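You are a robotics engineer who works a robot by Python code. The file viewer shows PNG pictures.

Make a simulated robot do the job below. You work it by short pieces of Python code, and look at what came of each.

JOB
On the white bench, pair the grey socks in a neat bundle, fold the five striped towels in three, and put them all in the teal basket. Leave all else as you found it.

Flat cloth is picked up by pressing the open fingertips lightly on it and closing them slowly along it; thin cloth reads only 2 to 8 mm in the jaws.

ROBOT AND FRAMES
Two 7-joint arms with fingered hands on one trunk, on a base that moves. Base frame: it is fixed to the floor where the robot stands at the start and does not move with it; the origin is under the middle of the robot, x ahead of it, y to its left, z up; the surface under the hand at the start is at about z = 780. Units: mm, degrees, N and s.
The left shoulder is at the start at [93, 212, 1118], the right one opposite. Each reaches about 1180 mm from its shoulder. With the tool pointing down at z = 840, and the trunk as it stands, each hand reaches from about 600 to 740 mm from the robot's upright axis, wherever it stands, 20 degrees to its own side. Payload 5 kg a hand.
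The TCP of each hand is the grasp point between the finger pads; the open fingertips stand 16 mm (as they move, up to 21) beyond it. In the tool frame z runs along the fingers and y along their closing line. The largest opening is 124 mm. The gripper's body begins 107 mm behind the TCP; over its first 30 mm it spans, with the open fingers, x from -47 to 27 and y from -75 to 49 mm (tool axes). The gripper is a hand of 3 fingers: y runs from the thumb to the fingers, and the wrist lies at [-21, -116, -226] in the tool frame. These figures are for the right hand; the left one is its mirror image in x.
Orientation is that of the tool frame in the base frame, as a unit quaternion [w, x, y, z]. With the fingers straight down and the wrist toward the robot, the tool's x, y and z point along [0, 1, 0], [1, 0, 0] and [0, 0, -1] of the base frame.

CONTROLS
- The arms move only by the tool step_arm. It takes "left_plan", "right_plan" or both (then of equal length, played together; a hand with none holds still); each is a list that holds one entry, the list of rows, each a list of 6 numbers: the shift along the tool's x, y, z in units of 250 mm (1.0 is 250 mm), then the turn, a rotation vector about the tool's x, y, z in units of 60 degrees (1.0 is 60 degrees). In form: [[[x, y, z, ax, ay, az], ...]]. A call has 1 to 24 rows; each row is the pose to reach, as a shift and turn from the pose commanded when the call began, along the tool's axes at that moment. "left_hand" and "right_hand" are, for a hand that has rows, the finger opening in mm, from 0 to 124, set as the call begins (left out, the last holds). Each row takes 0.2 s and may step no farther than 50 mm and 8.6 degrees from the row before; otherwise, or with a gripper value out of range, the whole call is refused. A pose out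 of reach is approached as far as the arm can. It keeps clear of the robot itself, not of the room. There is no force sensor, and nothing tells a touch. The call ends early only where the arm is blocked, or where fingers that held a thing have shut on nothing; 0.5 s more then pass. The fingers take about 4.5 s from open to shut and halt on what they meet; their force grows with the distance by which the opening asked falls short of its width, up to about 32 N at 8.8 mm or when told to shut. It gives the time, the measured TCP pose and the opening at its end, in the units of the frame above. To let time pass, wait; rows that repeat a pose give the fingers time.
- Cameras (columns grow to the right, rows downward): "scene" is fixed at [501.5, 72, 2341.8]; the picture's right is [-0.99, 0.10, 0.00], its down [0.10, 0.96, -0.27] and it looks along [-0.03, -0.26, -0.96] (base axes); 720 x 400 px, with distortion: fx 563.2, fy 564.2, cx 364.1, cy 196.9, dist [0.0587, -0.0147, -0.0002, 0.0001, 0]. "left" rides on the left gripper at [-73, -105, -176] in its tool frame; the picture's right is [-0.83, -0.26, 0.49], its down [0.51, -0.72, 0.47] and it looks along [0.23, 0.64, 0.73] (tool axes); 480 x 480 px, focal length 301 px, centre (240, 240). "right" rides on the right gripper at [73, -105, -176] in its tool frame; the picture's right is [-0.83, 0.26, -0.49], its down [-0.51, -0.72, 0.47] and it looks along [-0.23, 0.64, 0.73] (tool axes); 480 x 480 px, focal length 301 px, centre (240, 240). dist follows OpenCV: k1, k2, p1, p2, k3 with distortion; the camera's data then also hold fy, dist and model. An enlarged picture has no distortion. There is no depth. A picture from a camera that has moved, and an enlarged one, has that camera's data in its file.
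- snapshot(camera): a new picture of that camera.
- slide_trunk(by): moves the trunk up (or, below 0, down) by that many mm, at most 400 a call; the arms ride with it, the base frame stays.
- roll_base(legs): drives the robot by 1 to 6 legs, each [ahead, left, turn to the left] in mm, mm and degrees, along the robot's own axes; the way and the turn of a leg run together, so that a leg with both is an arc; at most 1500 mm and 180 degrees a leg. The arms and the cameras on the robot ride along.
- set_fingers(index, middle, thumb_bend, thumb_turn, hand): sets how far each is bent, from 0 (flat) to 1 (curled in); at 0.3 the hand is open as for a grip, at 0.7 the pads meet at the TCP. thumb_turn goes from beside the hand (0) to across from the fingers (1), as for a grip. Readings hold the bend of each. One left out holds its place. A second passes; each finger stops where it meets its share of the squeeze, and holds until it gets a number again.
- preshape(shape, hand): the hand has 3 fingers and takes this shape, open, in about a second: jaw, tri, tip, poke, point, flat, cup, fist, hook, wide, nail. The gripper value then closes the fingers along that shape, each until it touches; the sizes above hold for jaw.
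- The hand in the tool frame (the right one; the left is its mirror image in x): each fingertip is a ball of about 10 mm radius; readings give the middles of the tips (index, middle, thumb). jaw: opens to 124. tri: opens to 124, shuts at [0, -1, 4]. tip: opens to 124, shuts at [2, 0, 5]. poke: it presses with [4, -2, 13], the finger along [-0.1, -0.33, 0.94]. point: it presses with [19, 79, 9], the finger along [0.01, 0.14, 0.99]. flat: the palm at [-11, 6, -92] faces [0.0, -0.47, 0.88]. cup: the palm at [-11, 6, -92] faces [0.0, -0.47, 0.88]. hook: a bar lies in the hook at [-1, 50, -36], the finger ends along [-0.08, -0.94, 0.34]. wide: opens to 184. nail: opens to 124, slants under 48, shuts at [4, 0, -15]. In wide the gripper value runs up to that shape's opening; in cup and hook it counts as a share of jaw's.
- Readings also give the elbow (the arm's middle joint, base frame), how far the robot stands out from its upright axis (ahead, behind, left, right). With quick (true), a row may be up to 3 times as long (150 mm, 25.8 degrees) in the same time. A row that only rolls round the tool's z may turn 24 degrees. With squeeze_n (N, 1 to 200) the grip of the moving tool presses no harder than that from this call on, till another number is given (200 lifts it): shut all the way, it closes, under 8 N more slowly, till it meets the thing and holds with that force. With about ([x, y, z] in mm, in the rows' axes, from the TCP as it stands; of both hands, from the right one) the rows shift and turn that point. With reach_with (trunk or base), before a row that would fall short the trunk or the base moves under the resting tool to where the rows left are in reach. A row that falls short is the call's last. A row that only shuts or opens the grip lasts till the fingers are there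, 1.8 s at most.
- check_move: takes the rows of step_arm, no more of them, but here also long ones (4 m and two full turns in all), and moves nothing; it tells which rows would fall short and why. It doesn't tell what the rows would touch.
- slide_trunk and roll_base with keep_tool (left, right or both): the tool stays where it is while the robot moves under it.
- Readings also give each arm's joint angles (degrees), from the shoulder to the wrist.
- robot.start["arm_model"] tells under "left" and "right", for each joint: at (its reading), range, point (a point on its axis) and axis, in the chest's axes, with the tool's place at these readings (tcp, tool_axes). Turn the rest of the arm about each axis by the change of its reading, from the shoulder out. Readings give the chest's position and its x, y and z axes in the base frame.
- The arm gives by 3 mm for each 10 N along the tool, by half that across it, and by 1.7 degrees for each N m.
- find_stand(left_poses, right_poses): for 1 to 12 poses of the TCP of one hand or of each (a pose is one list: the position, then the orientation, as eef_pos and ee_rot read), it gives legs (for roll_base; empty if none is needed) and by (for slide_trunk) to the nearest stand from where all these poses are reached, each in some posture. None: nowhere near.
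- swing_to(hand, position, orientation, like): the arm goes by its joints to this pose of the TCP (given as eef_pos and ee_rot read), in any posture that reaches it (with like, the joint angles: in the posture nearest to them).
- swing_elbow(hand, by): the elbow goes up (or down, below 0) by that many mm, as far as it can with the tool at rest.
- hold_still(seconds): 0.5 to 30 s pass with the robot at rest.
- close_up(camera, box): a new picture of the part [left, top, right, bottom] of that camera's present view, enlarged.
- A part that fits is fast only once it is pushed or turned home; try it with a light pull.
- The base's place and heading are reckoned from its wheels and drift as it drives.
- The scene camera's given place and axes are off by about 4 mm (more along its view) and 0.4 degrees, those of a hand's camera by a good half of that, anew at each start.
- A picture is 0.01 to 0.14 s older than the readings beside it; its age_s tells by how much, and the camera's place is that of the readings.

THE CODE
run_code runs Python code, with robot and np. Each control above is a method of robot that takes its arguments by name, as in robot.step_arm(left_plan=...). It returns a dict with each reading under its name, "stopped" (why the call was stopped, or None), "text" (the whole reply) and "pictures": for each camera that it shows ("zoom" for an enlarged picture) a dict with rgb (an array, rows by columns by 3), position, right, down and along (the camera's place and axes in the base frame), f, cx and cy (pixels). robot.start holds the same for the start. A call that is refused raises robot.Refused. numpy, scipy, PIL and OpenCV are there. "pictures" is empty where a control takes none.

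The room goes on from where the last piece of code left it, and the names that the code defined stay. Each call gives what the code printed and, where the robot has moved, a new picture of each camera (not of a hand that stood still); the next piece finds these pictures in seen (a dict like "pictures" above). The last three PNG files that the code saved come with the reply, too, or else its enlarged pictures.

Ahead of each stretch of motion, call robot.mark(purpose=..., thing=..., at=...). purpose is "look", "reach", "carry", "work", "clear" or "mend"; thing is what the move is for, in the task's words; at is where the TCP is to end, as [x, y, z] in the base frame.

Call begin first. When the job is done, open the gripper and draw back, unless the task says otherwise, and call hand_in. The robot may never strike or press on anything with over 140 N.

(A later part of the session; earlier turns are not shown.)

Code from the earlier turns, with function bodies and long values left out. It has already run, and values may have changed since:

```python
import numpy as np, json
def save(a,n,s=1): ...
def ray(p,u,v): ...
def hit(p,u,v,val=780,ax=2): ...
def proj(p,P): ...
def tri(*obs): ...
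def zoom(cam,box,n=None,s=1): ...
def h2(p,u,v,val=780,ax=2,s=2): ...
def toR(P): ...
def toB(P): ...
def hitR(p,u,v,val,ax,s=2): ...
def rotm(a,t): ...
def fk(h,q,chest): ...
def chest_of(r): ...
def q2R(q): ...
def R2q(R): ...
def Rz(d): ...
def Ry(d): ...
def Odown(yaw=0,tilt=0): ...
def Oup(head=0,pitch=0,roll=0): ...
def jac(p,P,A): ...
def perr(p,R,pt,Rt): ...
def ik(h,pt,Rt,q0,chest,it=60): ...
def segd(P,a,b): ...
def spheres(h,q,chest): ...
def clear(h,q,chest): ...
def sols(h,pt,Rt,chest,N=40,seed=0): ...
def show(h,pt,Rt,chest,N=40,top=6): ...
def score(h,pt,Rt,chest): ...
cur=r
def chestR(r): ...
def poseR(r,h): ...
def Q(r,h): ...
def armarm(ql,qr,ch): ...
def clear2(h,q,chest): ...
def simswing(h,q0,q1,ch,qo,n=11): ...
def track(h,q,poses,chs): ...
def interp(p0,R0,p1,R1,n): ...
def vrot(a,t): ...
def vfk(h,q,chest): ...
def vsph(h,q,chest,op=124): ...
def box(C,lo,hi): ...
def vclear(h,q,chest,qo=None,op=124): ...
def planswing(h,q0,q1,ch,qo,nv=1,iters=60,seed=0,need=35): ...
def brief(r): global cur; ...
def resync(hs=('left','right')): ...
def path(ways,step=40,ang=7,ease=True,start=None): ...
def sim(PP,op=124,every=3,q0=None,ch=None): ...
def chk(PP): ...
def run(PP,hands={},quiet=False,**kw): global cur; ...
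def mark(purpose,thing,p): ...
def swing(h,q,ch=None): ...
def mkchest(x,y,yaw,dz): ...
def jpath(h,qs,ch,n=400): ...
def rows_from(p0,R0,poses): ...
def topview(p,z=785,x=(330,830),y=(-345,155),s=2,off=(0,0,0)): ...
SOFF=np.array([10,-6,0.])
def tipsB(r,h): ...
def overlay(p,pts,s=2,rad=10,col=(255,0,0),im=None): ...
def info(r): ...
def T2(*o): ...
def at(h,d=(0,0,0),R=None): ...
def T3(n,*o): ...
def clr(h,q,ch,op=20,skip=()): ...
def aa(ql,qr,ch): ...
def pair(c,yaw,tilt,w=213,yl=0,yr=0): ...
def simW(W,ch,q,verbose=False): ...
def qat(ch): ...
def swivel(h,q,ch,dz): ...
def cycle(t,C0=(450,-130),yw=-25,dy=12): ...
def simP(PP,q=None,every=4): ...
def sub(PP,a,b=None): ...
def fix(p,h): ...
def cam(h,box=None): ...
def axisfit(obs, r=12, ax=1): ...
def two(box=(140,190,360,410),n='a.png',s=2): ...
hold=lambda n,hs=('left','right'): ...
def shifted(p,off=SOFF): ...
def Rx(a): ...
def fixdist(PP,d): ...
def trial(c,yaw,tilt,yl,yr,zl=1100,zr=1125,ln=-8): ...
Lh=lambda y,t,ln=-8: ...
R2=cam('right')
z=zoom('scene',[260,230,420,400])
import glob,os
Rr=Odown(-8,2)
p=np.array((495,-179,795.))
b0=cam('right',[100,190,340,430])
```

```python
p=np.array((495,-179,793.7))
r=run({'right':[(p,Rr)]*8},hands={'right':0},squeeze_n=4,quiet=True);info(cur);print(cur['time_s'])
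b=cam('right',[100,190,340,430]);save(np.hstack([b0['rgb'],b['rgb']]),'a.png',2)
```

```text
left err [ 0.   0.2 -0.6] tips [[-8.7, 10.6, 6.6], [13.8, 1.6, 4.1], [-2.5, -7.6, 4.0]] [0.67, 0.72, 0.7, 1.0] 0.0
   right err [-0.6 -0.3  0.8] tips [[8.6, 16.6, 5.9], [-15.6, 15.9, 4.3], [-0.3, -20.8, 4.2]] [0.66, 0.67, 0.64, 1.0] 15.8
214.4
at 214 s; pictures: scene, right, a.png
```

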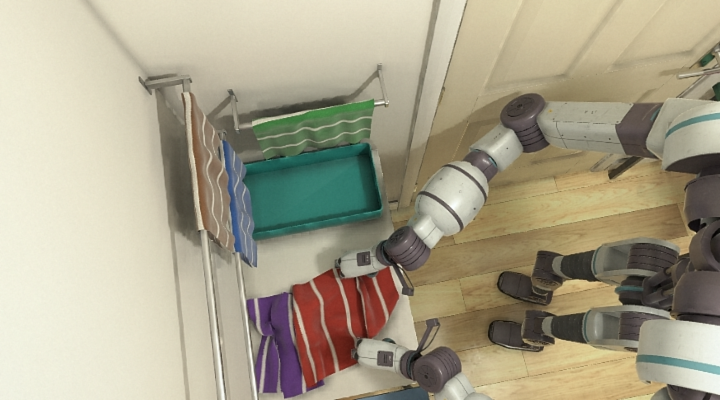

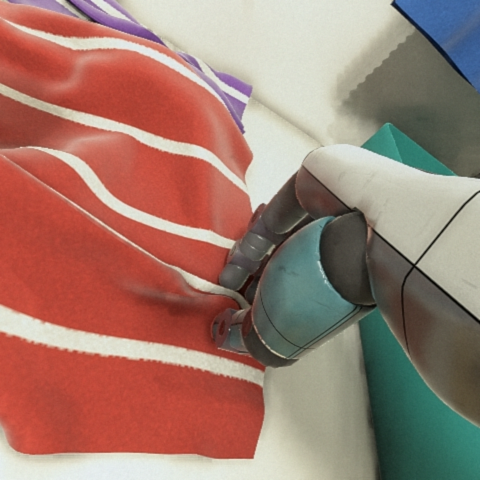

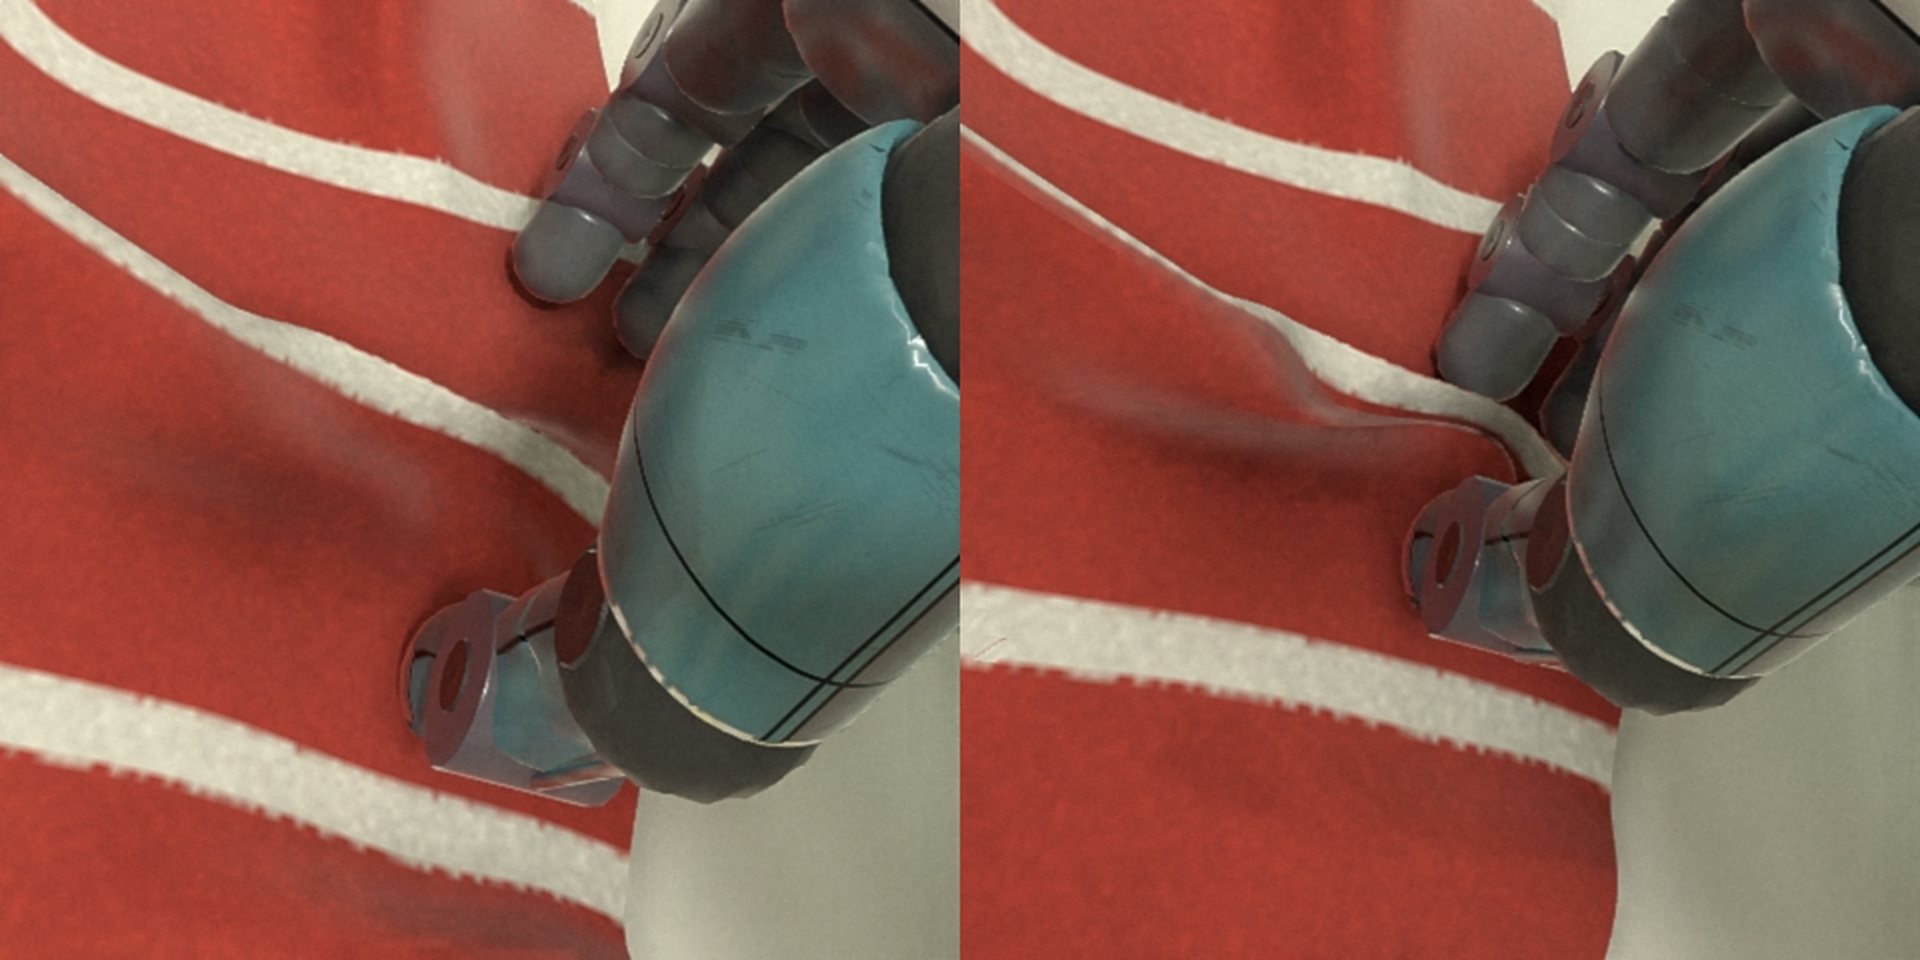

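```python
for (u,v) in [(1440,395),(1500,410),(1470,425),(1540,455),(1330,375)]:
    print((u,v),[np.round(hitR(b,u-960,v,X,0)).astype(int).tolist() for X in (488,494,500,506)])
print(toR(tipsB(cur,'right')))
a=cam('left',[380,110,480,260]);save(a['rgb'],'b.png',2)
```

```text
(1440, 395) [[488, -159, 808], [494, -163, 798], [500, -167, 788], [506, -171, 778]]
(1500, 410) [[488, -168, 811], [494, -173, 801], [500, -178, 791], [506, -182, 781]]
(1470, 425) [[488, -167, 803], [494, -172, 793], [500, -176, 782], [506, -181, 772]]
(1540, 455) [[488, -181, 802], [494, -186, 792], [500, -192, 782], [506, -197, 771]]
(1330, 375) [[488, -142, 802], [494, -145, 791], [500, -148, 781], [506, -151, 770]]
[[ 512.2 -173.2  789.2]
 [ 508.1 -197.   790.8]
 [ 473.9 -176.8  789.6]]
at 216 s; pictures: b.png
```

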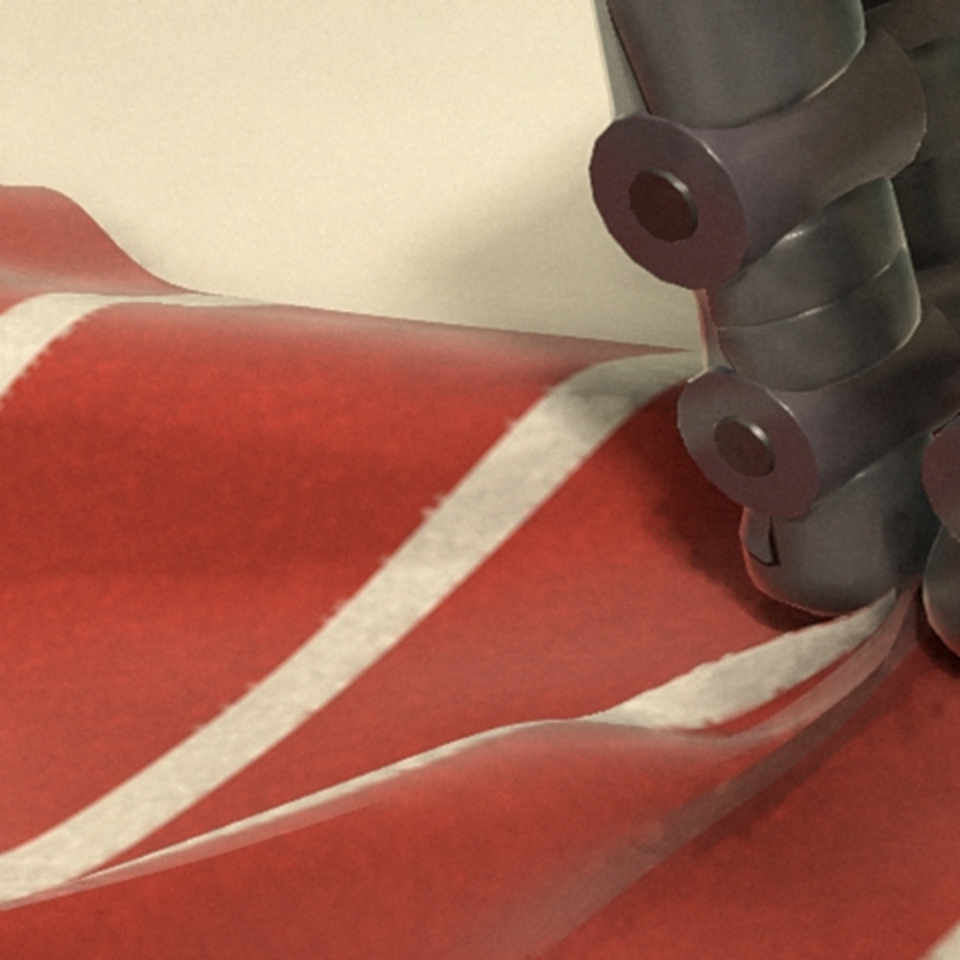

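```python
r=run({'right':[(p,Rr)]*2},hands={'right':0},squeeze_n=10,quiet=True);info(cur)
def gap(h):
    t=np.array(cur[h+'_fingertips']);return np.round([np.linalg.norm(t[0]-t[2]),np.linalg.norm(t[1]-t[2])],1)
print(gap('right'),gap('left'))
b=cam('right',[170,240,290,360]);a=cam('left',[420,130,480,200]);save(np.hstack([a['rgb'],b['rgb']]),'a.png',2)
```

```text
left err [ 0.   0.1 -0.6] tips [[-8.7, 10.6, 6.6], [13.8, 1.6, 4.1], [-2.5, -7.6, 4.0]] [0.67, 0.72, 0.7, 1.0] 0.0
   right err [-0.  -0.3  1.6] tips [[8.8, 3.4, 4.3], [-16.2, 2.1, 5.1], [0.2, -12.1, 6.3]] [0.69, 0.71, 0.7, 1.0] 0.0
[17.8 21.7] [19.4 18.7]
at 216 s; pictures: scene, right, a.png
```

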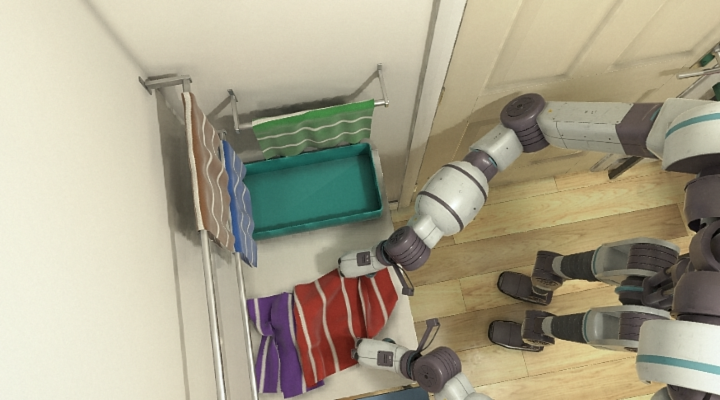

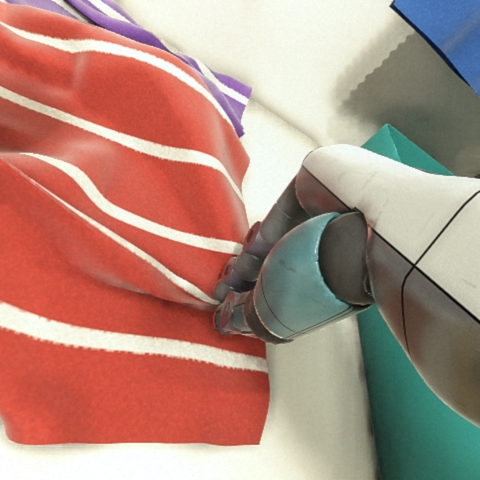

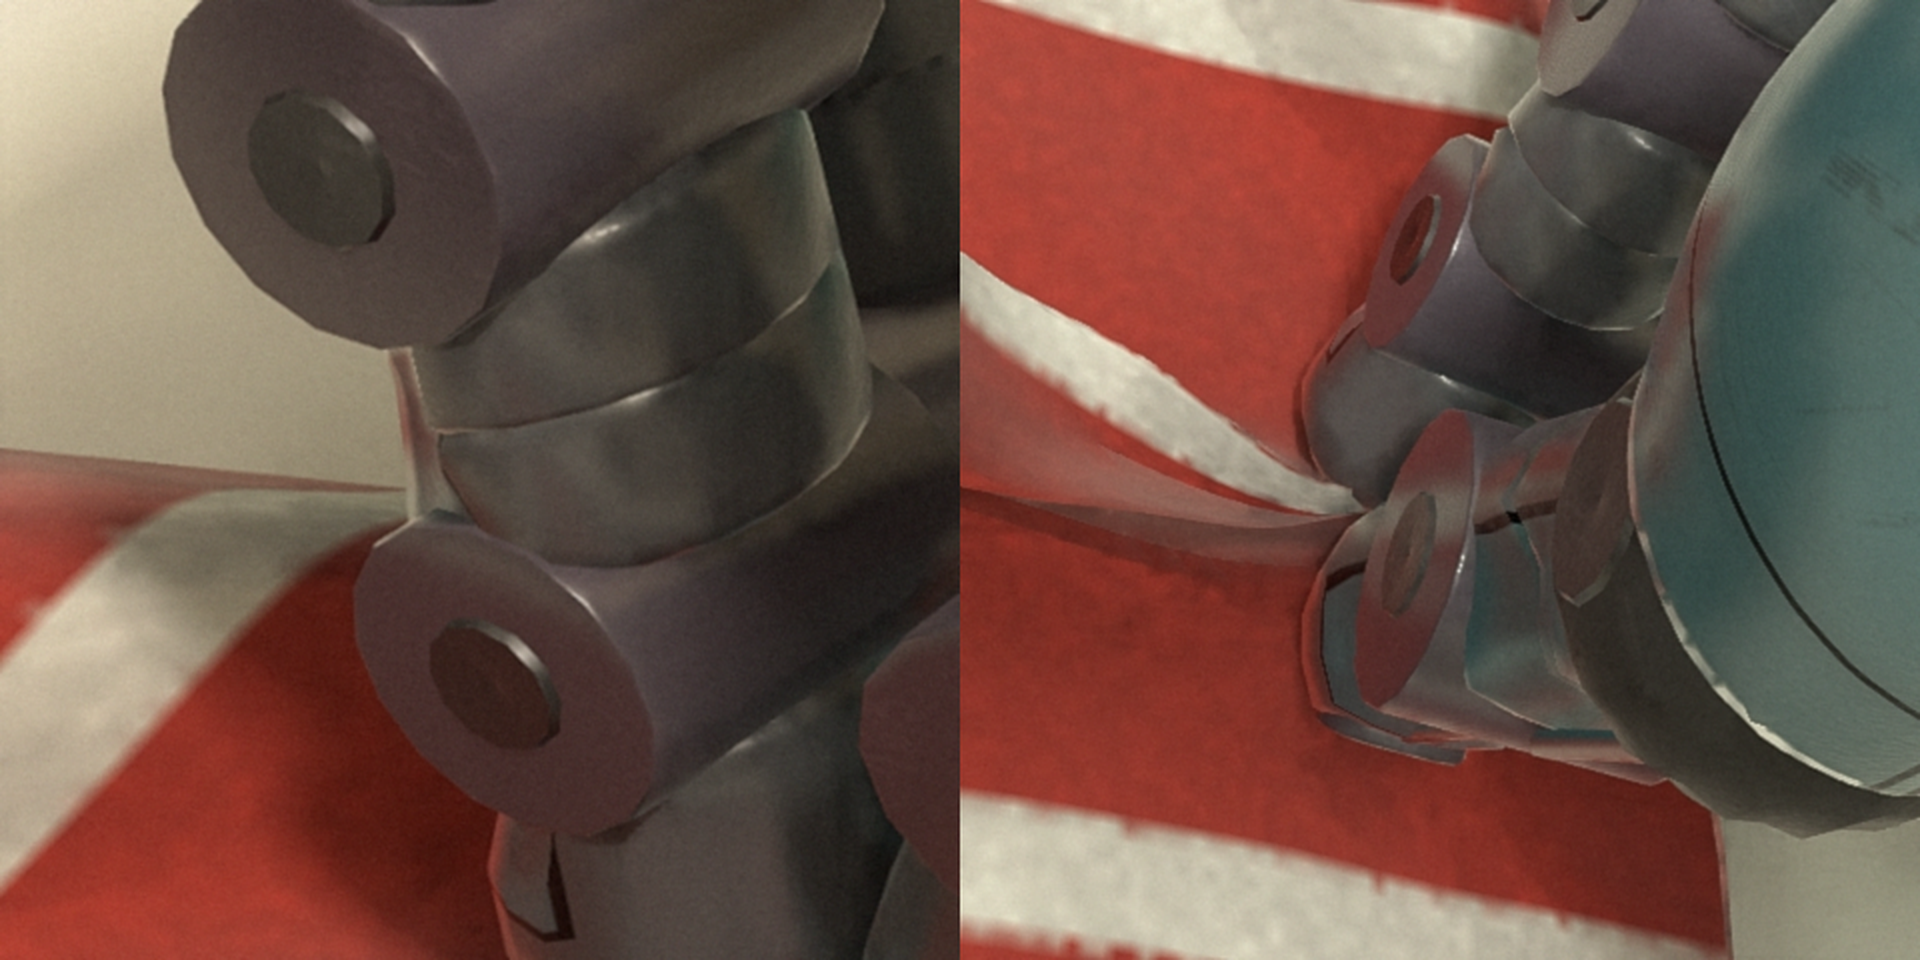

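```python
mark('work','red striped towel',(495,-181,830))
run({'right':[(p+[0,-d*.1,d],Rr) for d in (2,5,9,15,24,35)]},squeeze_n=13);info(cur);print(gap('right'))
two()
```

```text
t 218.1 stopped: None | base [-129.4, -28.4, -20.1] trunk [-559.0, 5.0]
  left pR [505.1  12.2 829.3] z [0.17, -0.17, -0.97] y [0.96, -0.18, 0.2] open 0.0 q [ 14  54 -36 118   2 -57  74] elb [ 173.  489. 1083.]
  right pR [ 494.1 -182.6  828.6] z [0.03, -0.01, -1.0] y [0.99, -0.14, 0.03] open 0.0 q [ 48  19 -66  96  14 -71  52] elb [  15. -453. 1027.]
   left err [ 0.1  0.2 -0.7] tips [[-8.7, 10.6, 6.6], [13.8, 1.6, 4.1], [-2.5, -7.6, 4.0]] [0.67, 0.72, 0.7, 1.0] 0.0
   right err [-0.9 -0.1 -0.1] tips [[8.5, 5.1, 5.0], [-16.2, 2.1, 5.1], [0.3, -12.3, 5.1]] [0.69, 0.71, 0.7, 1.0] 0.0
[19.2 21.9]
at 218 s; pictures: scene, right, a.png
```

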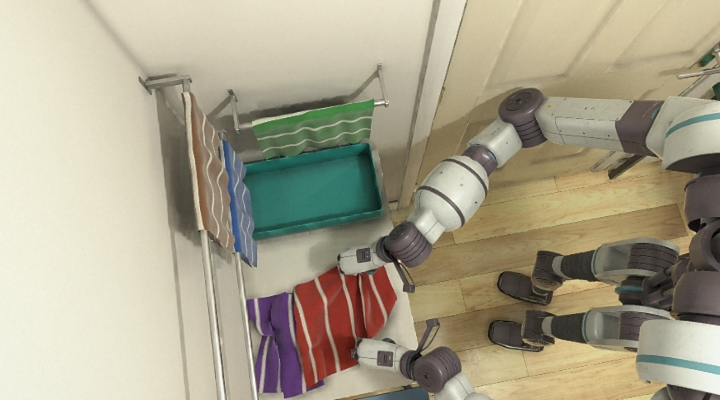

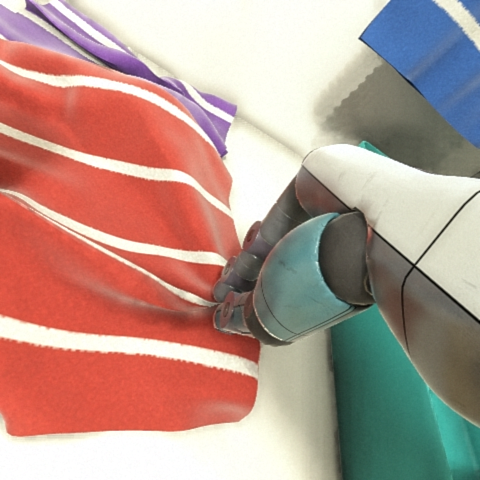

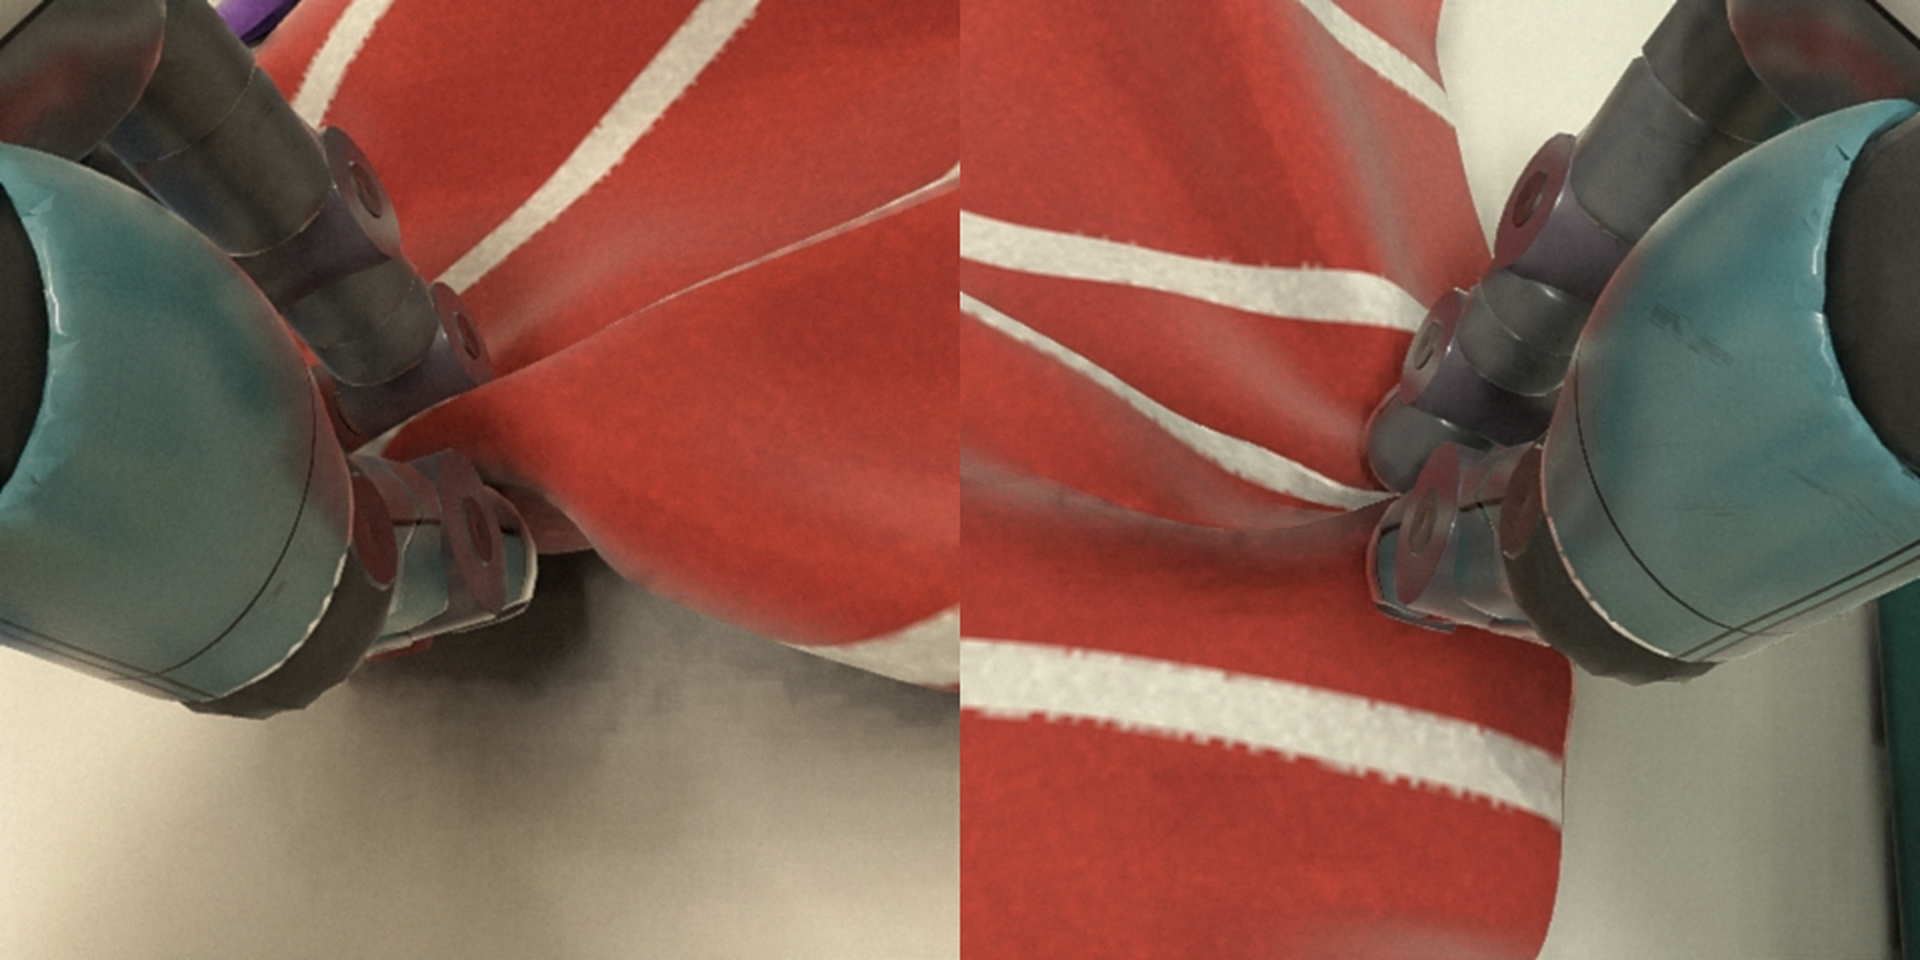

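```python
Rl=Lh(-12,10,-6);Rr=Odown(-12,10)
W={'left':[((520,12,930),Rl),((590,10,1072),Rl)],'right':[((517,-188,930),Odown(-10,6)),((590,-192,1072),Rr)]}
PP=path(W,step=32);q=simP(PP)
P2=path({'left':[((575,10,1035),Rl),((445,10,912),Rl)],'right':[((575,-192,1033),Rr),((445,-192,910),Odown(-20,10))]},step=25,start={h:PP[h][-1] for h in PP});simP(P2,q)
mark('work','red striped towel',(590,-91,1072))
run(PP);info(cur);print(gap('left'),gap('right'))
z=zoom('scene',[220,230,420,400]);save(z['rgb'],'s.png',2)
L=cam('left');R_=cam('right');save(np.hstack([L['rgb'],R_['rgb']]),'a.png',2)
```

```text
sim n 11 e 0 clear (15, 'wallY', 'elbow', 'r', 4) lim (17, 'l', 4, 6) arms (38, 'cam', 'cam', 9) |q6|min 58
    [ 36  60 -30 123  30 -75  60] [ 63  13 -59  98  19 -84  50] Relb [ 119. -448. 1118.]
sim n 11 e 0 clear (10, 'wallY', 'elbow', 'r', 10) lim (12, 'l', 4, 9) arms (32, 'cam', 'cam', 8) |q6|min 69
    [ 14  59 -36 132   5 -70  76] [ 45  22 -66 112   1 -86  64] Relb [ -11. -468. 1021.]
t 220.6 stopped: None | base [-129.4, -28.4, -20.1] trunk [-559.0, 5.0]
  left pR [ 590.4    9.6 1071.1] z [0.17, -0.14, -0.98] y [0.96, -0.18, 0.19] open 0.0 q [ 36  60 -31 123  30 -75  61] elb [ 267.  476. 1164.]
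  right pR [ 590.3 -192.1 1072.4] z [0.17, -0.03, -0.99] y [0.96, -0.21, 0.17] open 0.0 q [ 63  13 -59  98  19 -84  50] elb [ 119. -448. 1119.]
   left err [ 0.4 -0.4 -0.9] tips [[-8.7, 10.6, 6.6], [13.8, 1.6, 4.1], [-2.5, -7.6, 4.0]] [0.67, 0.72, 0.7, 1.0] 0.0
   right err [ 0.3 -0.1  0.4] tips [[9.6, 4.4, 4.8], [-16.2, 2.1, 5.1], [0.3, -12.3, 5.1]] [0.69, 0.71, 0.7, 1.0] 0.0
[19.4 18.7] [19.1 21.9]
at 222 s; pictures: scene, right, left, s.png, a.png
```

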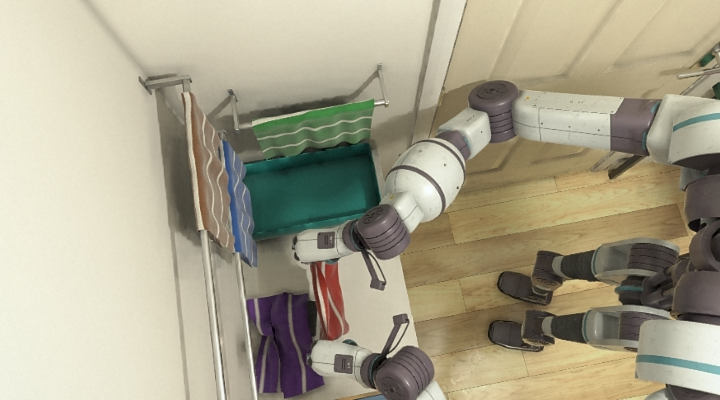

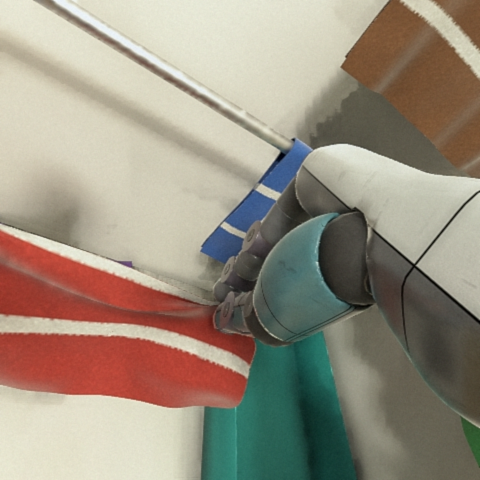

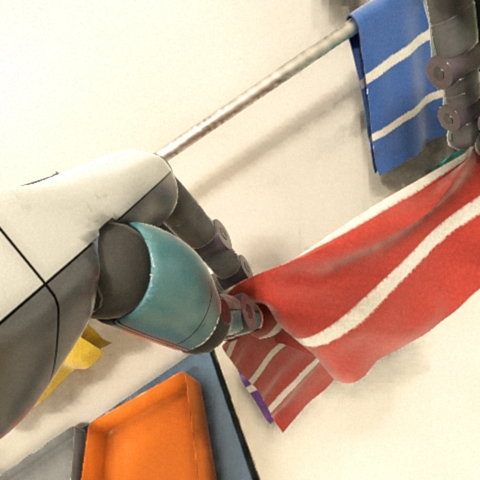

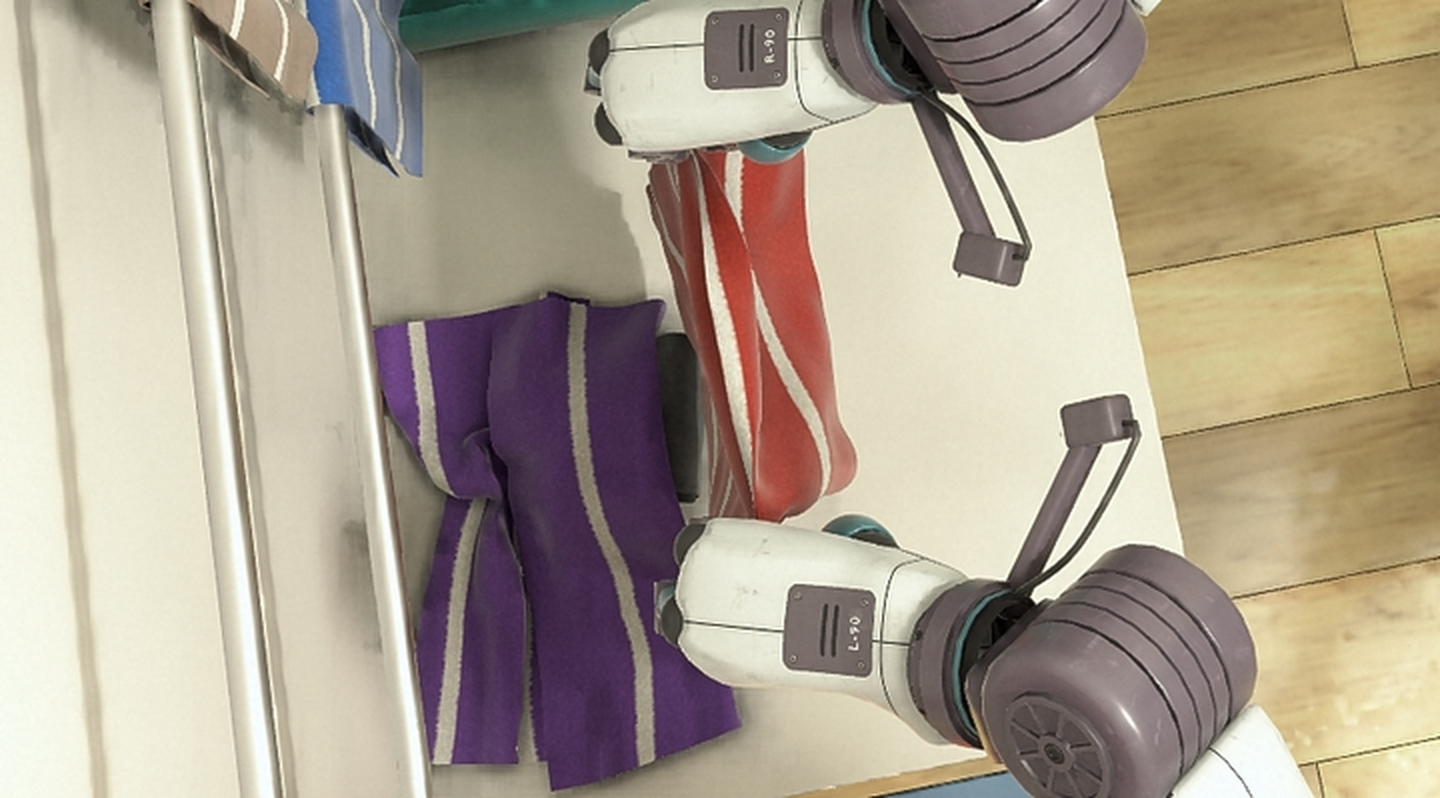

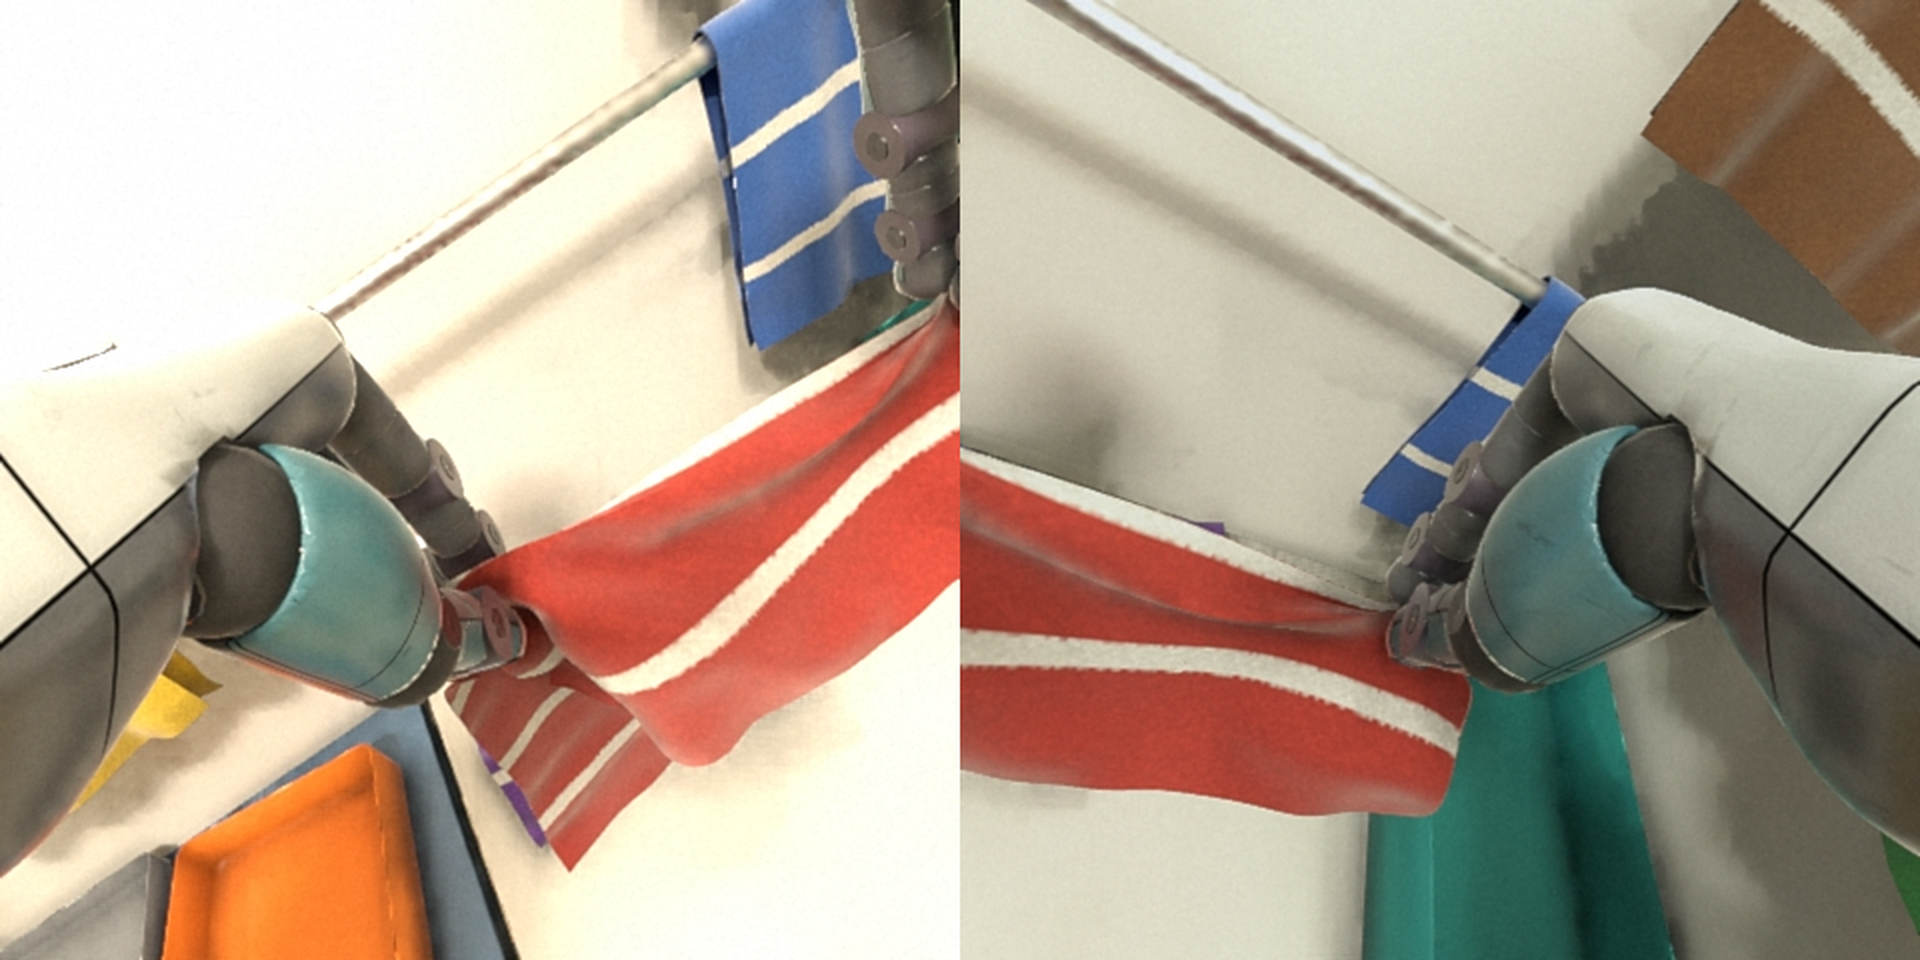

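```python
a=cam('left',[200,260,400,460]);b=cam('right',[0,200,260,460]);save(np.hstack([a['rgb'],b['rgb']]),'a.png',2)
print(hitR(L,570,870,590,0),hitR(L,570,870,42,1))
zs=shifted(z);T3('curl',(L,700,765),(zs,850,485));T3('s1',(L,605,685),(zs,822,497))
```

```text
[590.   69.1 838. ] [545.   42.  959.8]
curl           [545.8 -24.8 972.3] [0.8, 0.8]
s1             [ 558.   -15.7 1038.6] [2.7, 2.7]
at 224 s; pictures: a.png
```

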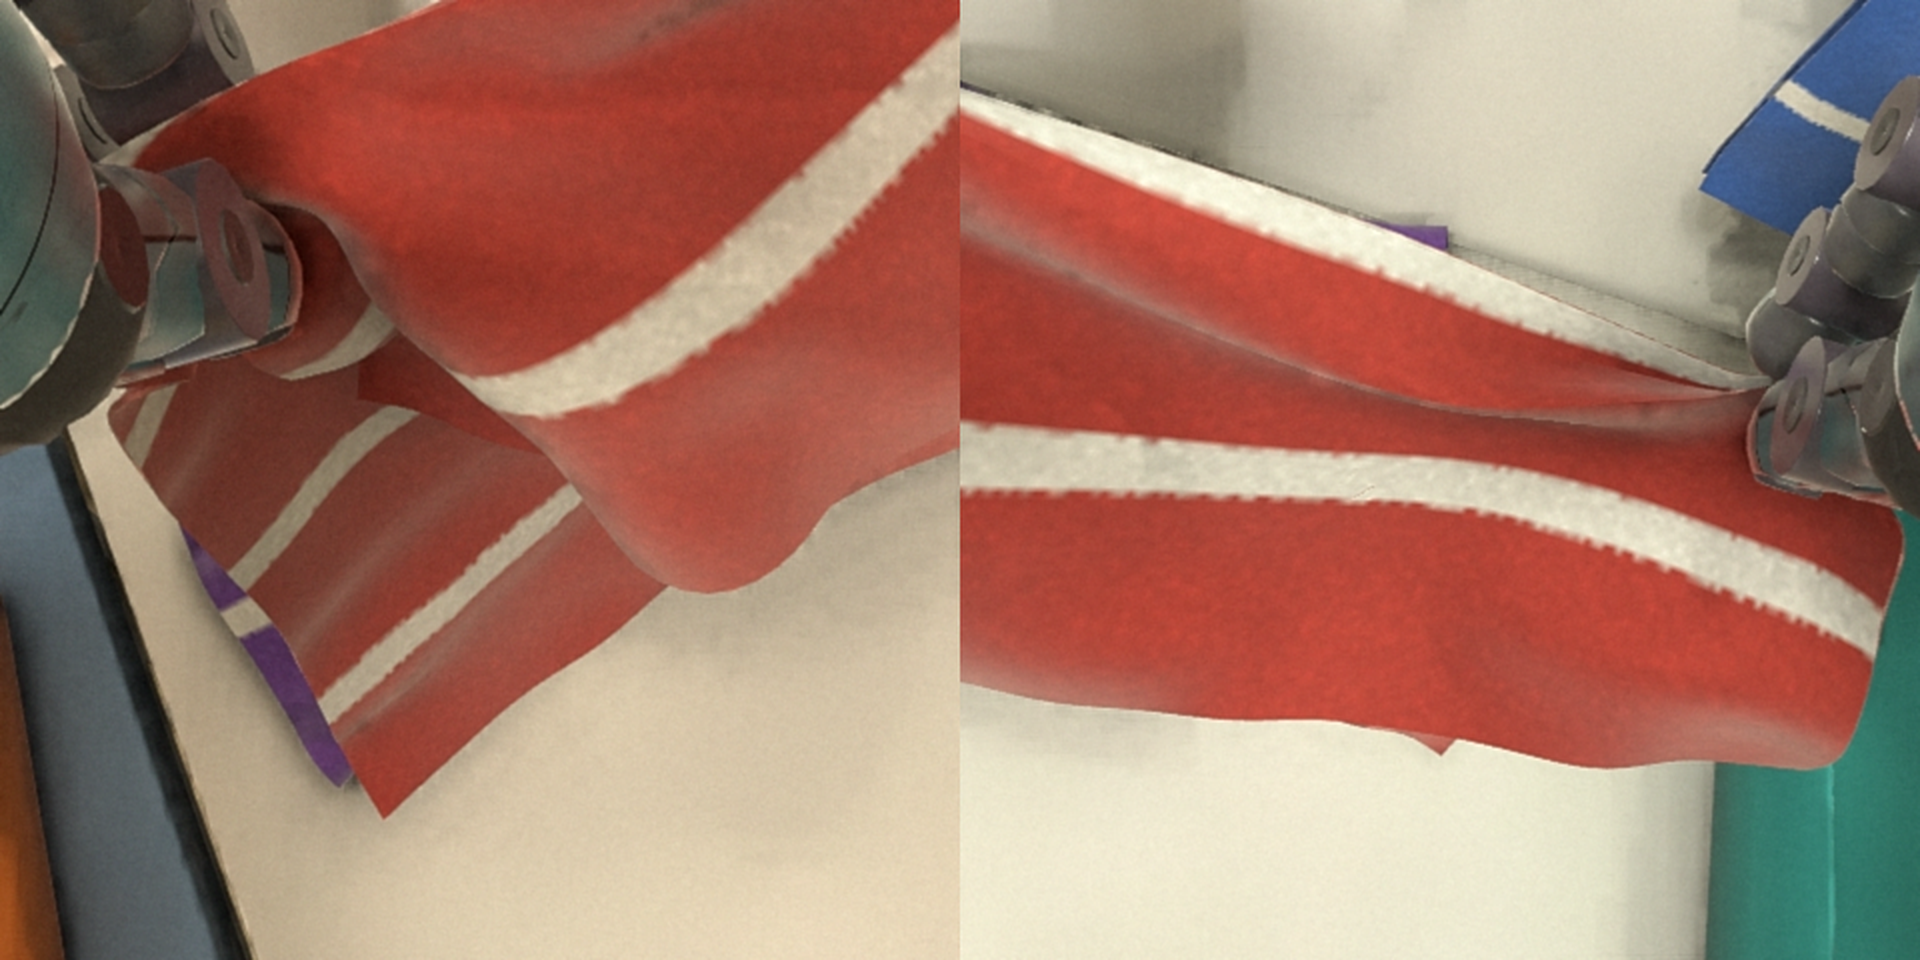

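```python
for ly,ln,ry in [(-25,15,-20),(-30,22,-20),(-20,15,-15)]:
    Rl2=Rx(ln)@Odown(ly,10)
    P2=path({'left':[((580,10,1040),Rx(ln*.3)@Odown(-16,10)),((520,10,985),Rl2),((445,10,917),Rl2)],'right':[((580,-192,1040),Rr),((520,-192,983),Odown(ry,12)),((445,-192,915),Odown(ry-3,14))]},step=22);q=simP(P2)
    P3=path({'left':[((580,10,803),Rl2)],'right':[((580,-192,800),Odown(-12,5))]},step=22,start={h:P2[h][-1] for h in P2});simP(P3,q)
```

```text
sim n 12 e 0 clear (13, 'wallY', 'elbow', 'r', 11) lim (13, 'l', 4, 10) arms (12, 'cam', 'cam', 10) |q6|min 76
    [ 29  58 -48 131  12 -82  54] [ 45  21 -67 113  -5 -87  68] Relb [ -12. -465. 1018.]
sim n 11 e 0 clear (14, 'wallY', 'elbow', 'r', 0) lim (14, 'l', 4, 0) arms (12, 'cam', 'cam', 0) |q6|min 63
    [ 32  51 -49 105  12 -63  48] [ 52  12 -68  81  11 -63  55] Relb [  67. -417. 1042.]
sim n 13 e 0 clear (13, 'wallY', 'elbow', 'r', 12) lim (14, 'l', 4, 11) arms (10, 'cam', 'cam', 9) |q6|min 76
    [ 33  57 -51 130  15 -86  47] [ 45  21 -67 113  -5 -87  68] Relb [ -12. -465. 1018.]
sim n 11 e 0 clear (14, 'wallY', 'elbow', 'r', 0) lim (15, 'l', 4, 0) arms (10, 'cam', 'cam', 0) |q6|min 63
    [ 36  50 -52 104  15 -67  40] [ 52  12 -68  81  11 -63  55] Relb [  67. -417. 1042.]
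sim n 12 e 0 clear (3, 'wallY', 'elbow', 'r', 11) lim (13, 'l', 4, 9) arms (0, 'cam', 'cam', 11) |q6|min 76
    [ 29  56 -48 131   9 -86  58] [ 45  23 -67 114  -2 -83  65] Relb [ -21. -475. 1021.]
sim n 11 e 0 clear (4, 'wallY', 'elbow', 'r', 0) lim (14, 'l', 4, 0) arms (1, 'cam', 'cam', 0) |q6|min 63
    [ 32  50 -50 105   9 -67  53] [ 51  12 -68  81  11 -63  55] Relb [  65. -415. 1039.]
at 224 s; pictures: none, as the robot has not moved
```

```python
Rl2=Rx(18)@Odown(-34,10)
P2=path({'left':[((582,16,1040),Rx(4)@Odown(-20,10)),((520,18,985),Rx(14)@Odown(-30,10)),((450,18,920),Rl2)],'right':[((582,-186,1040),Odown(-15,10)),((520,-184,983),Odown(-22,12)),((450,-184,918),Odown(-25,14))]},step=22);q=simP(P2)
mark('work','red striped towel',(450,-83,919))
run(P2);info(cur);print(gap('left'),gap('right'))
z=zoom('scene',[240,230,420,400]);save(topview(z,z=785,x=(340,700),y=(-280,120),s=2.5,off=SOFF),'t.png',1)
L=cam('left');R_=cam('right');save(np.hstack([L['rgb'],R_['rgb']]),'a.png',2)
```

```text
sim n 13 e 0 clear (18, 'frame', 'elbow', 'r', 0) lim (14, 'l', 4, 10) arms (22, 'cam', 'cam', 12) |q6|min 74
    [ 30  60 -47 130  20 -77  45] [ 46  20 -68 112  -5 -89  70] Relb [  -0. -455. 1018.]
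t 226.7 stopped: None | base [-129.4, -28.3, -20.1] trunk [-559.0, 5.0]
  left pR [450.8  17.7 919.9] z [0.14, 0.21, -0.97] y [0.82, -0.58, -0.01] open 0.0 q [ 30  60 -47 130  20 -77  45] elb [ 241.  487. 1144.]
  right pR [ 450.2 -184.1  918.3] z [0.21, -0.11, -0.97] y [0.88, -0.4, 0.24] open 0.0 q [ 46  20 -68 112  -5 -89  70] elb [   1. -456. 1020.]
   left err [ 0.8 -0.3 -0.1] tips [[-8.8, 10.2, 6.2], [13.8, 1.6, 4.1], [-2.5, -7.6, 4.0]] [0.67, 0.72, 0.7, 1.0] 0.0
   right err [ 0.2 -0.1  0.3] tips [[9.6, 4.4, 4.8], [-16.2, 2.1, 5.1], [0.6, -12.3, 5.5]] [0.69, 0.71, 0.7, 1.0] 0.0
[19.  18.7] [19.  22.1]
at 227 s; pictures: scene, right, left, t.png, a.png
```

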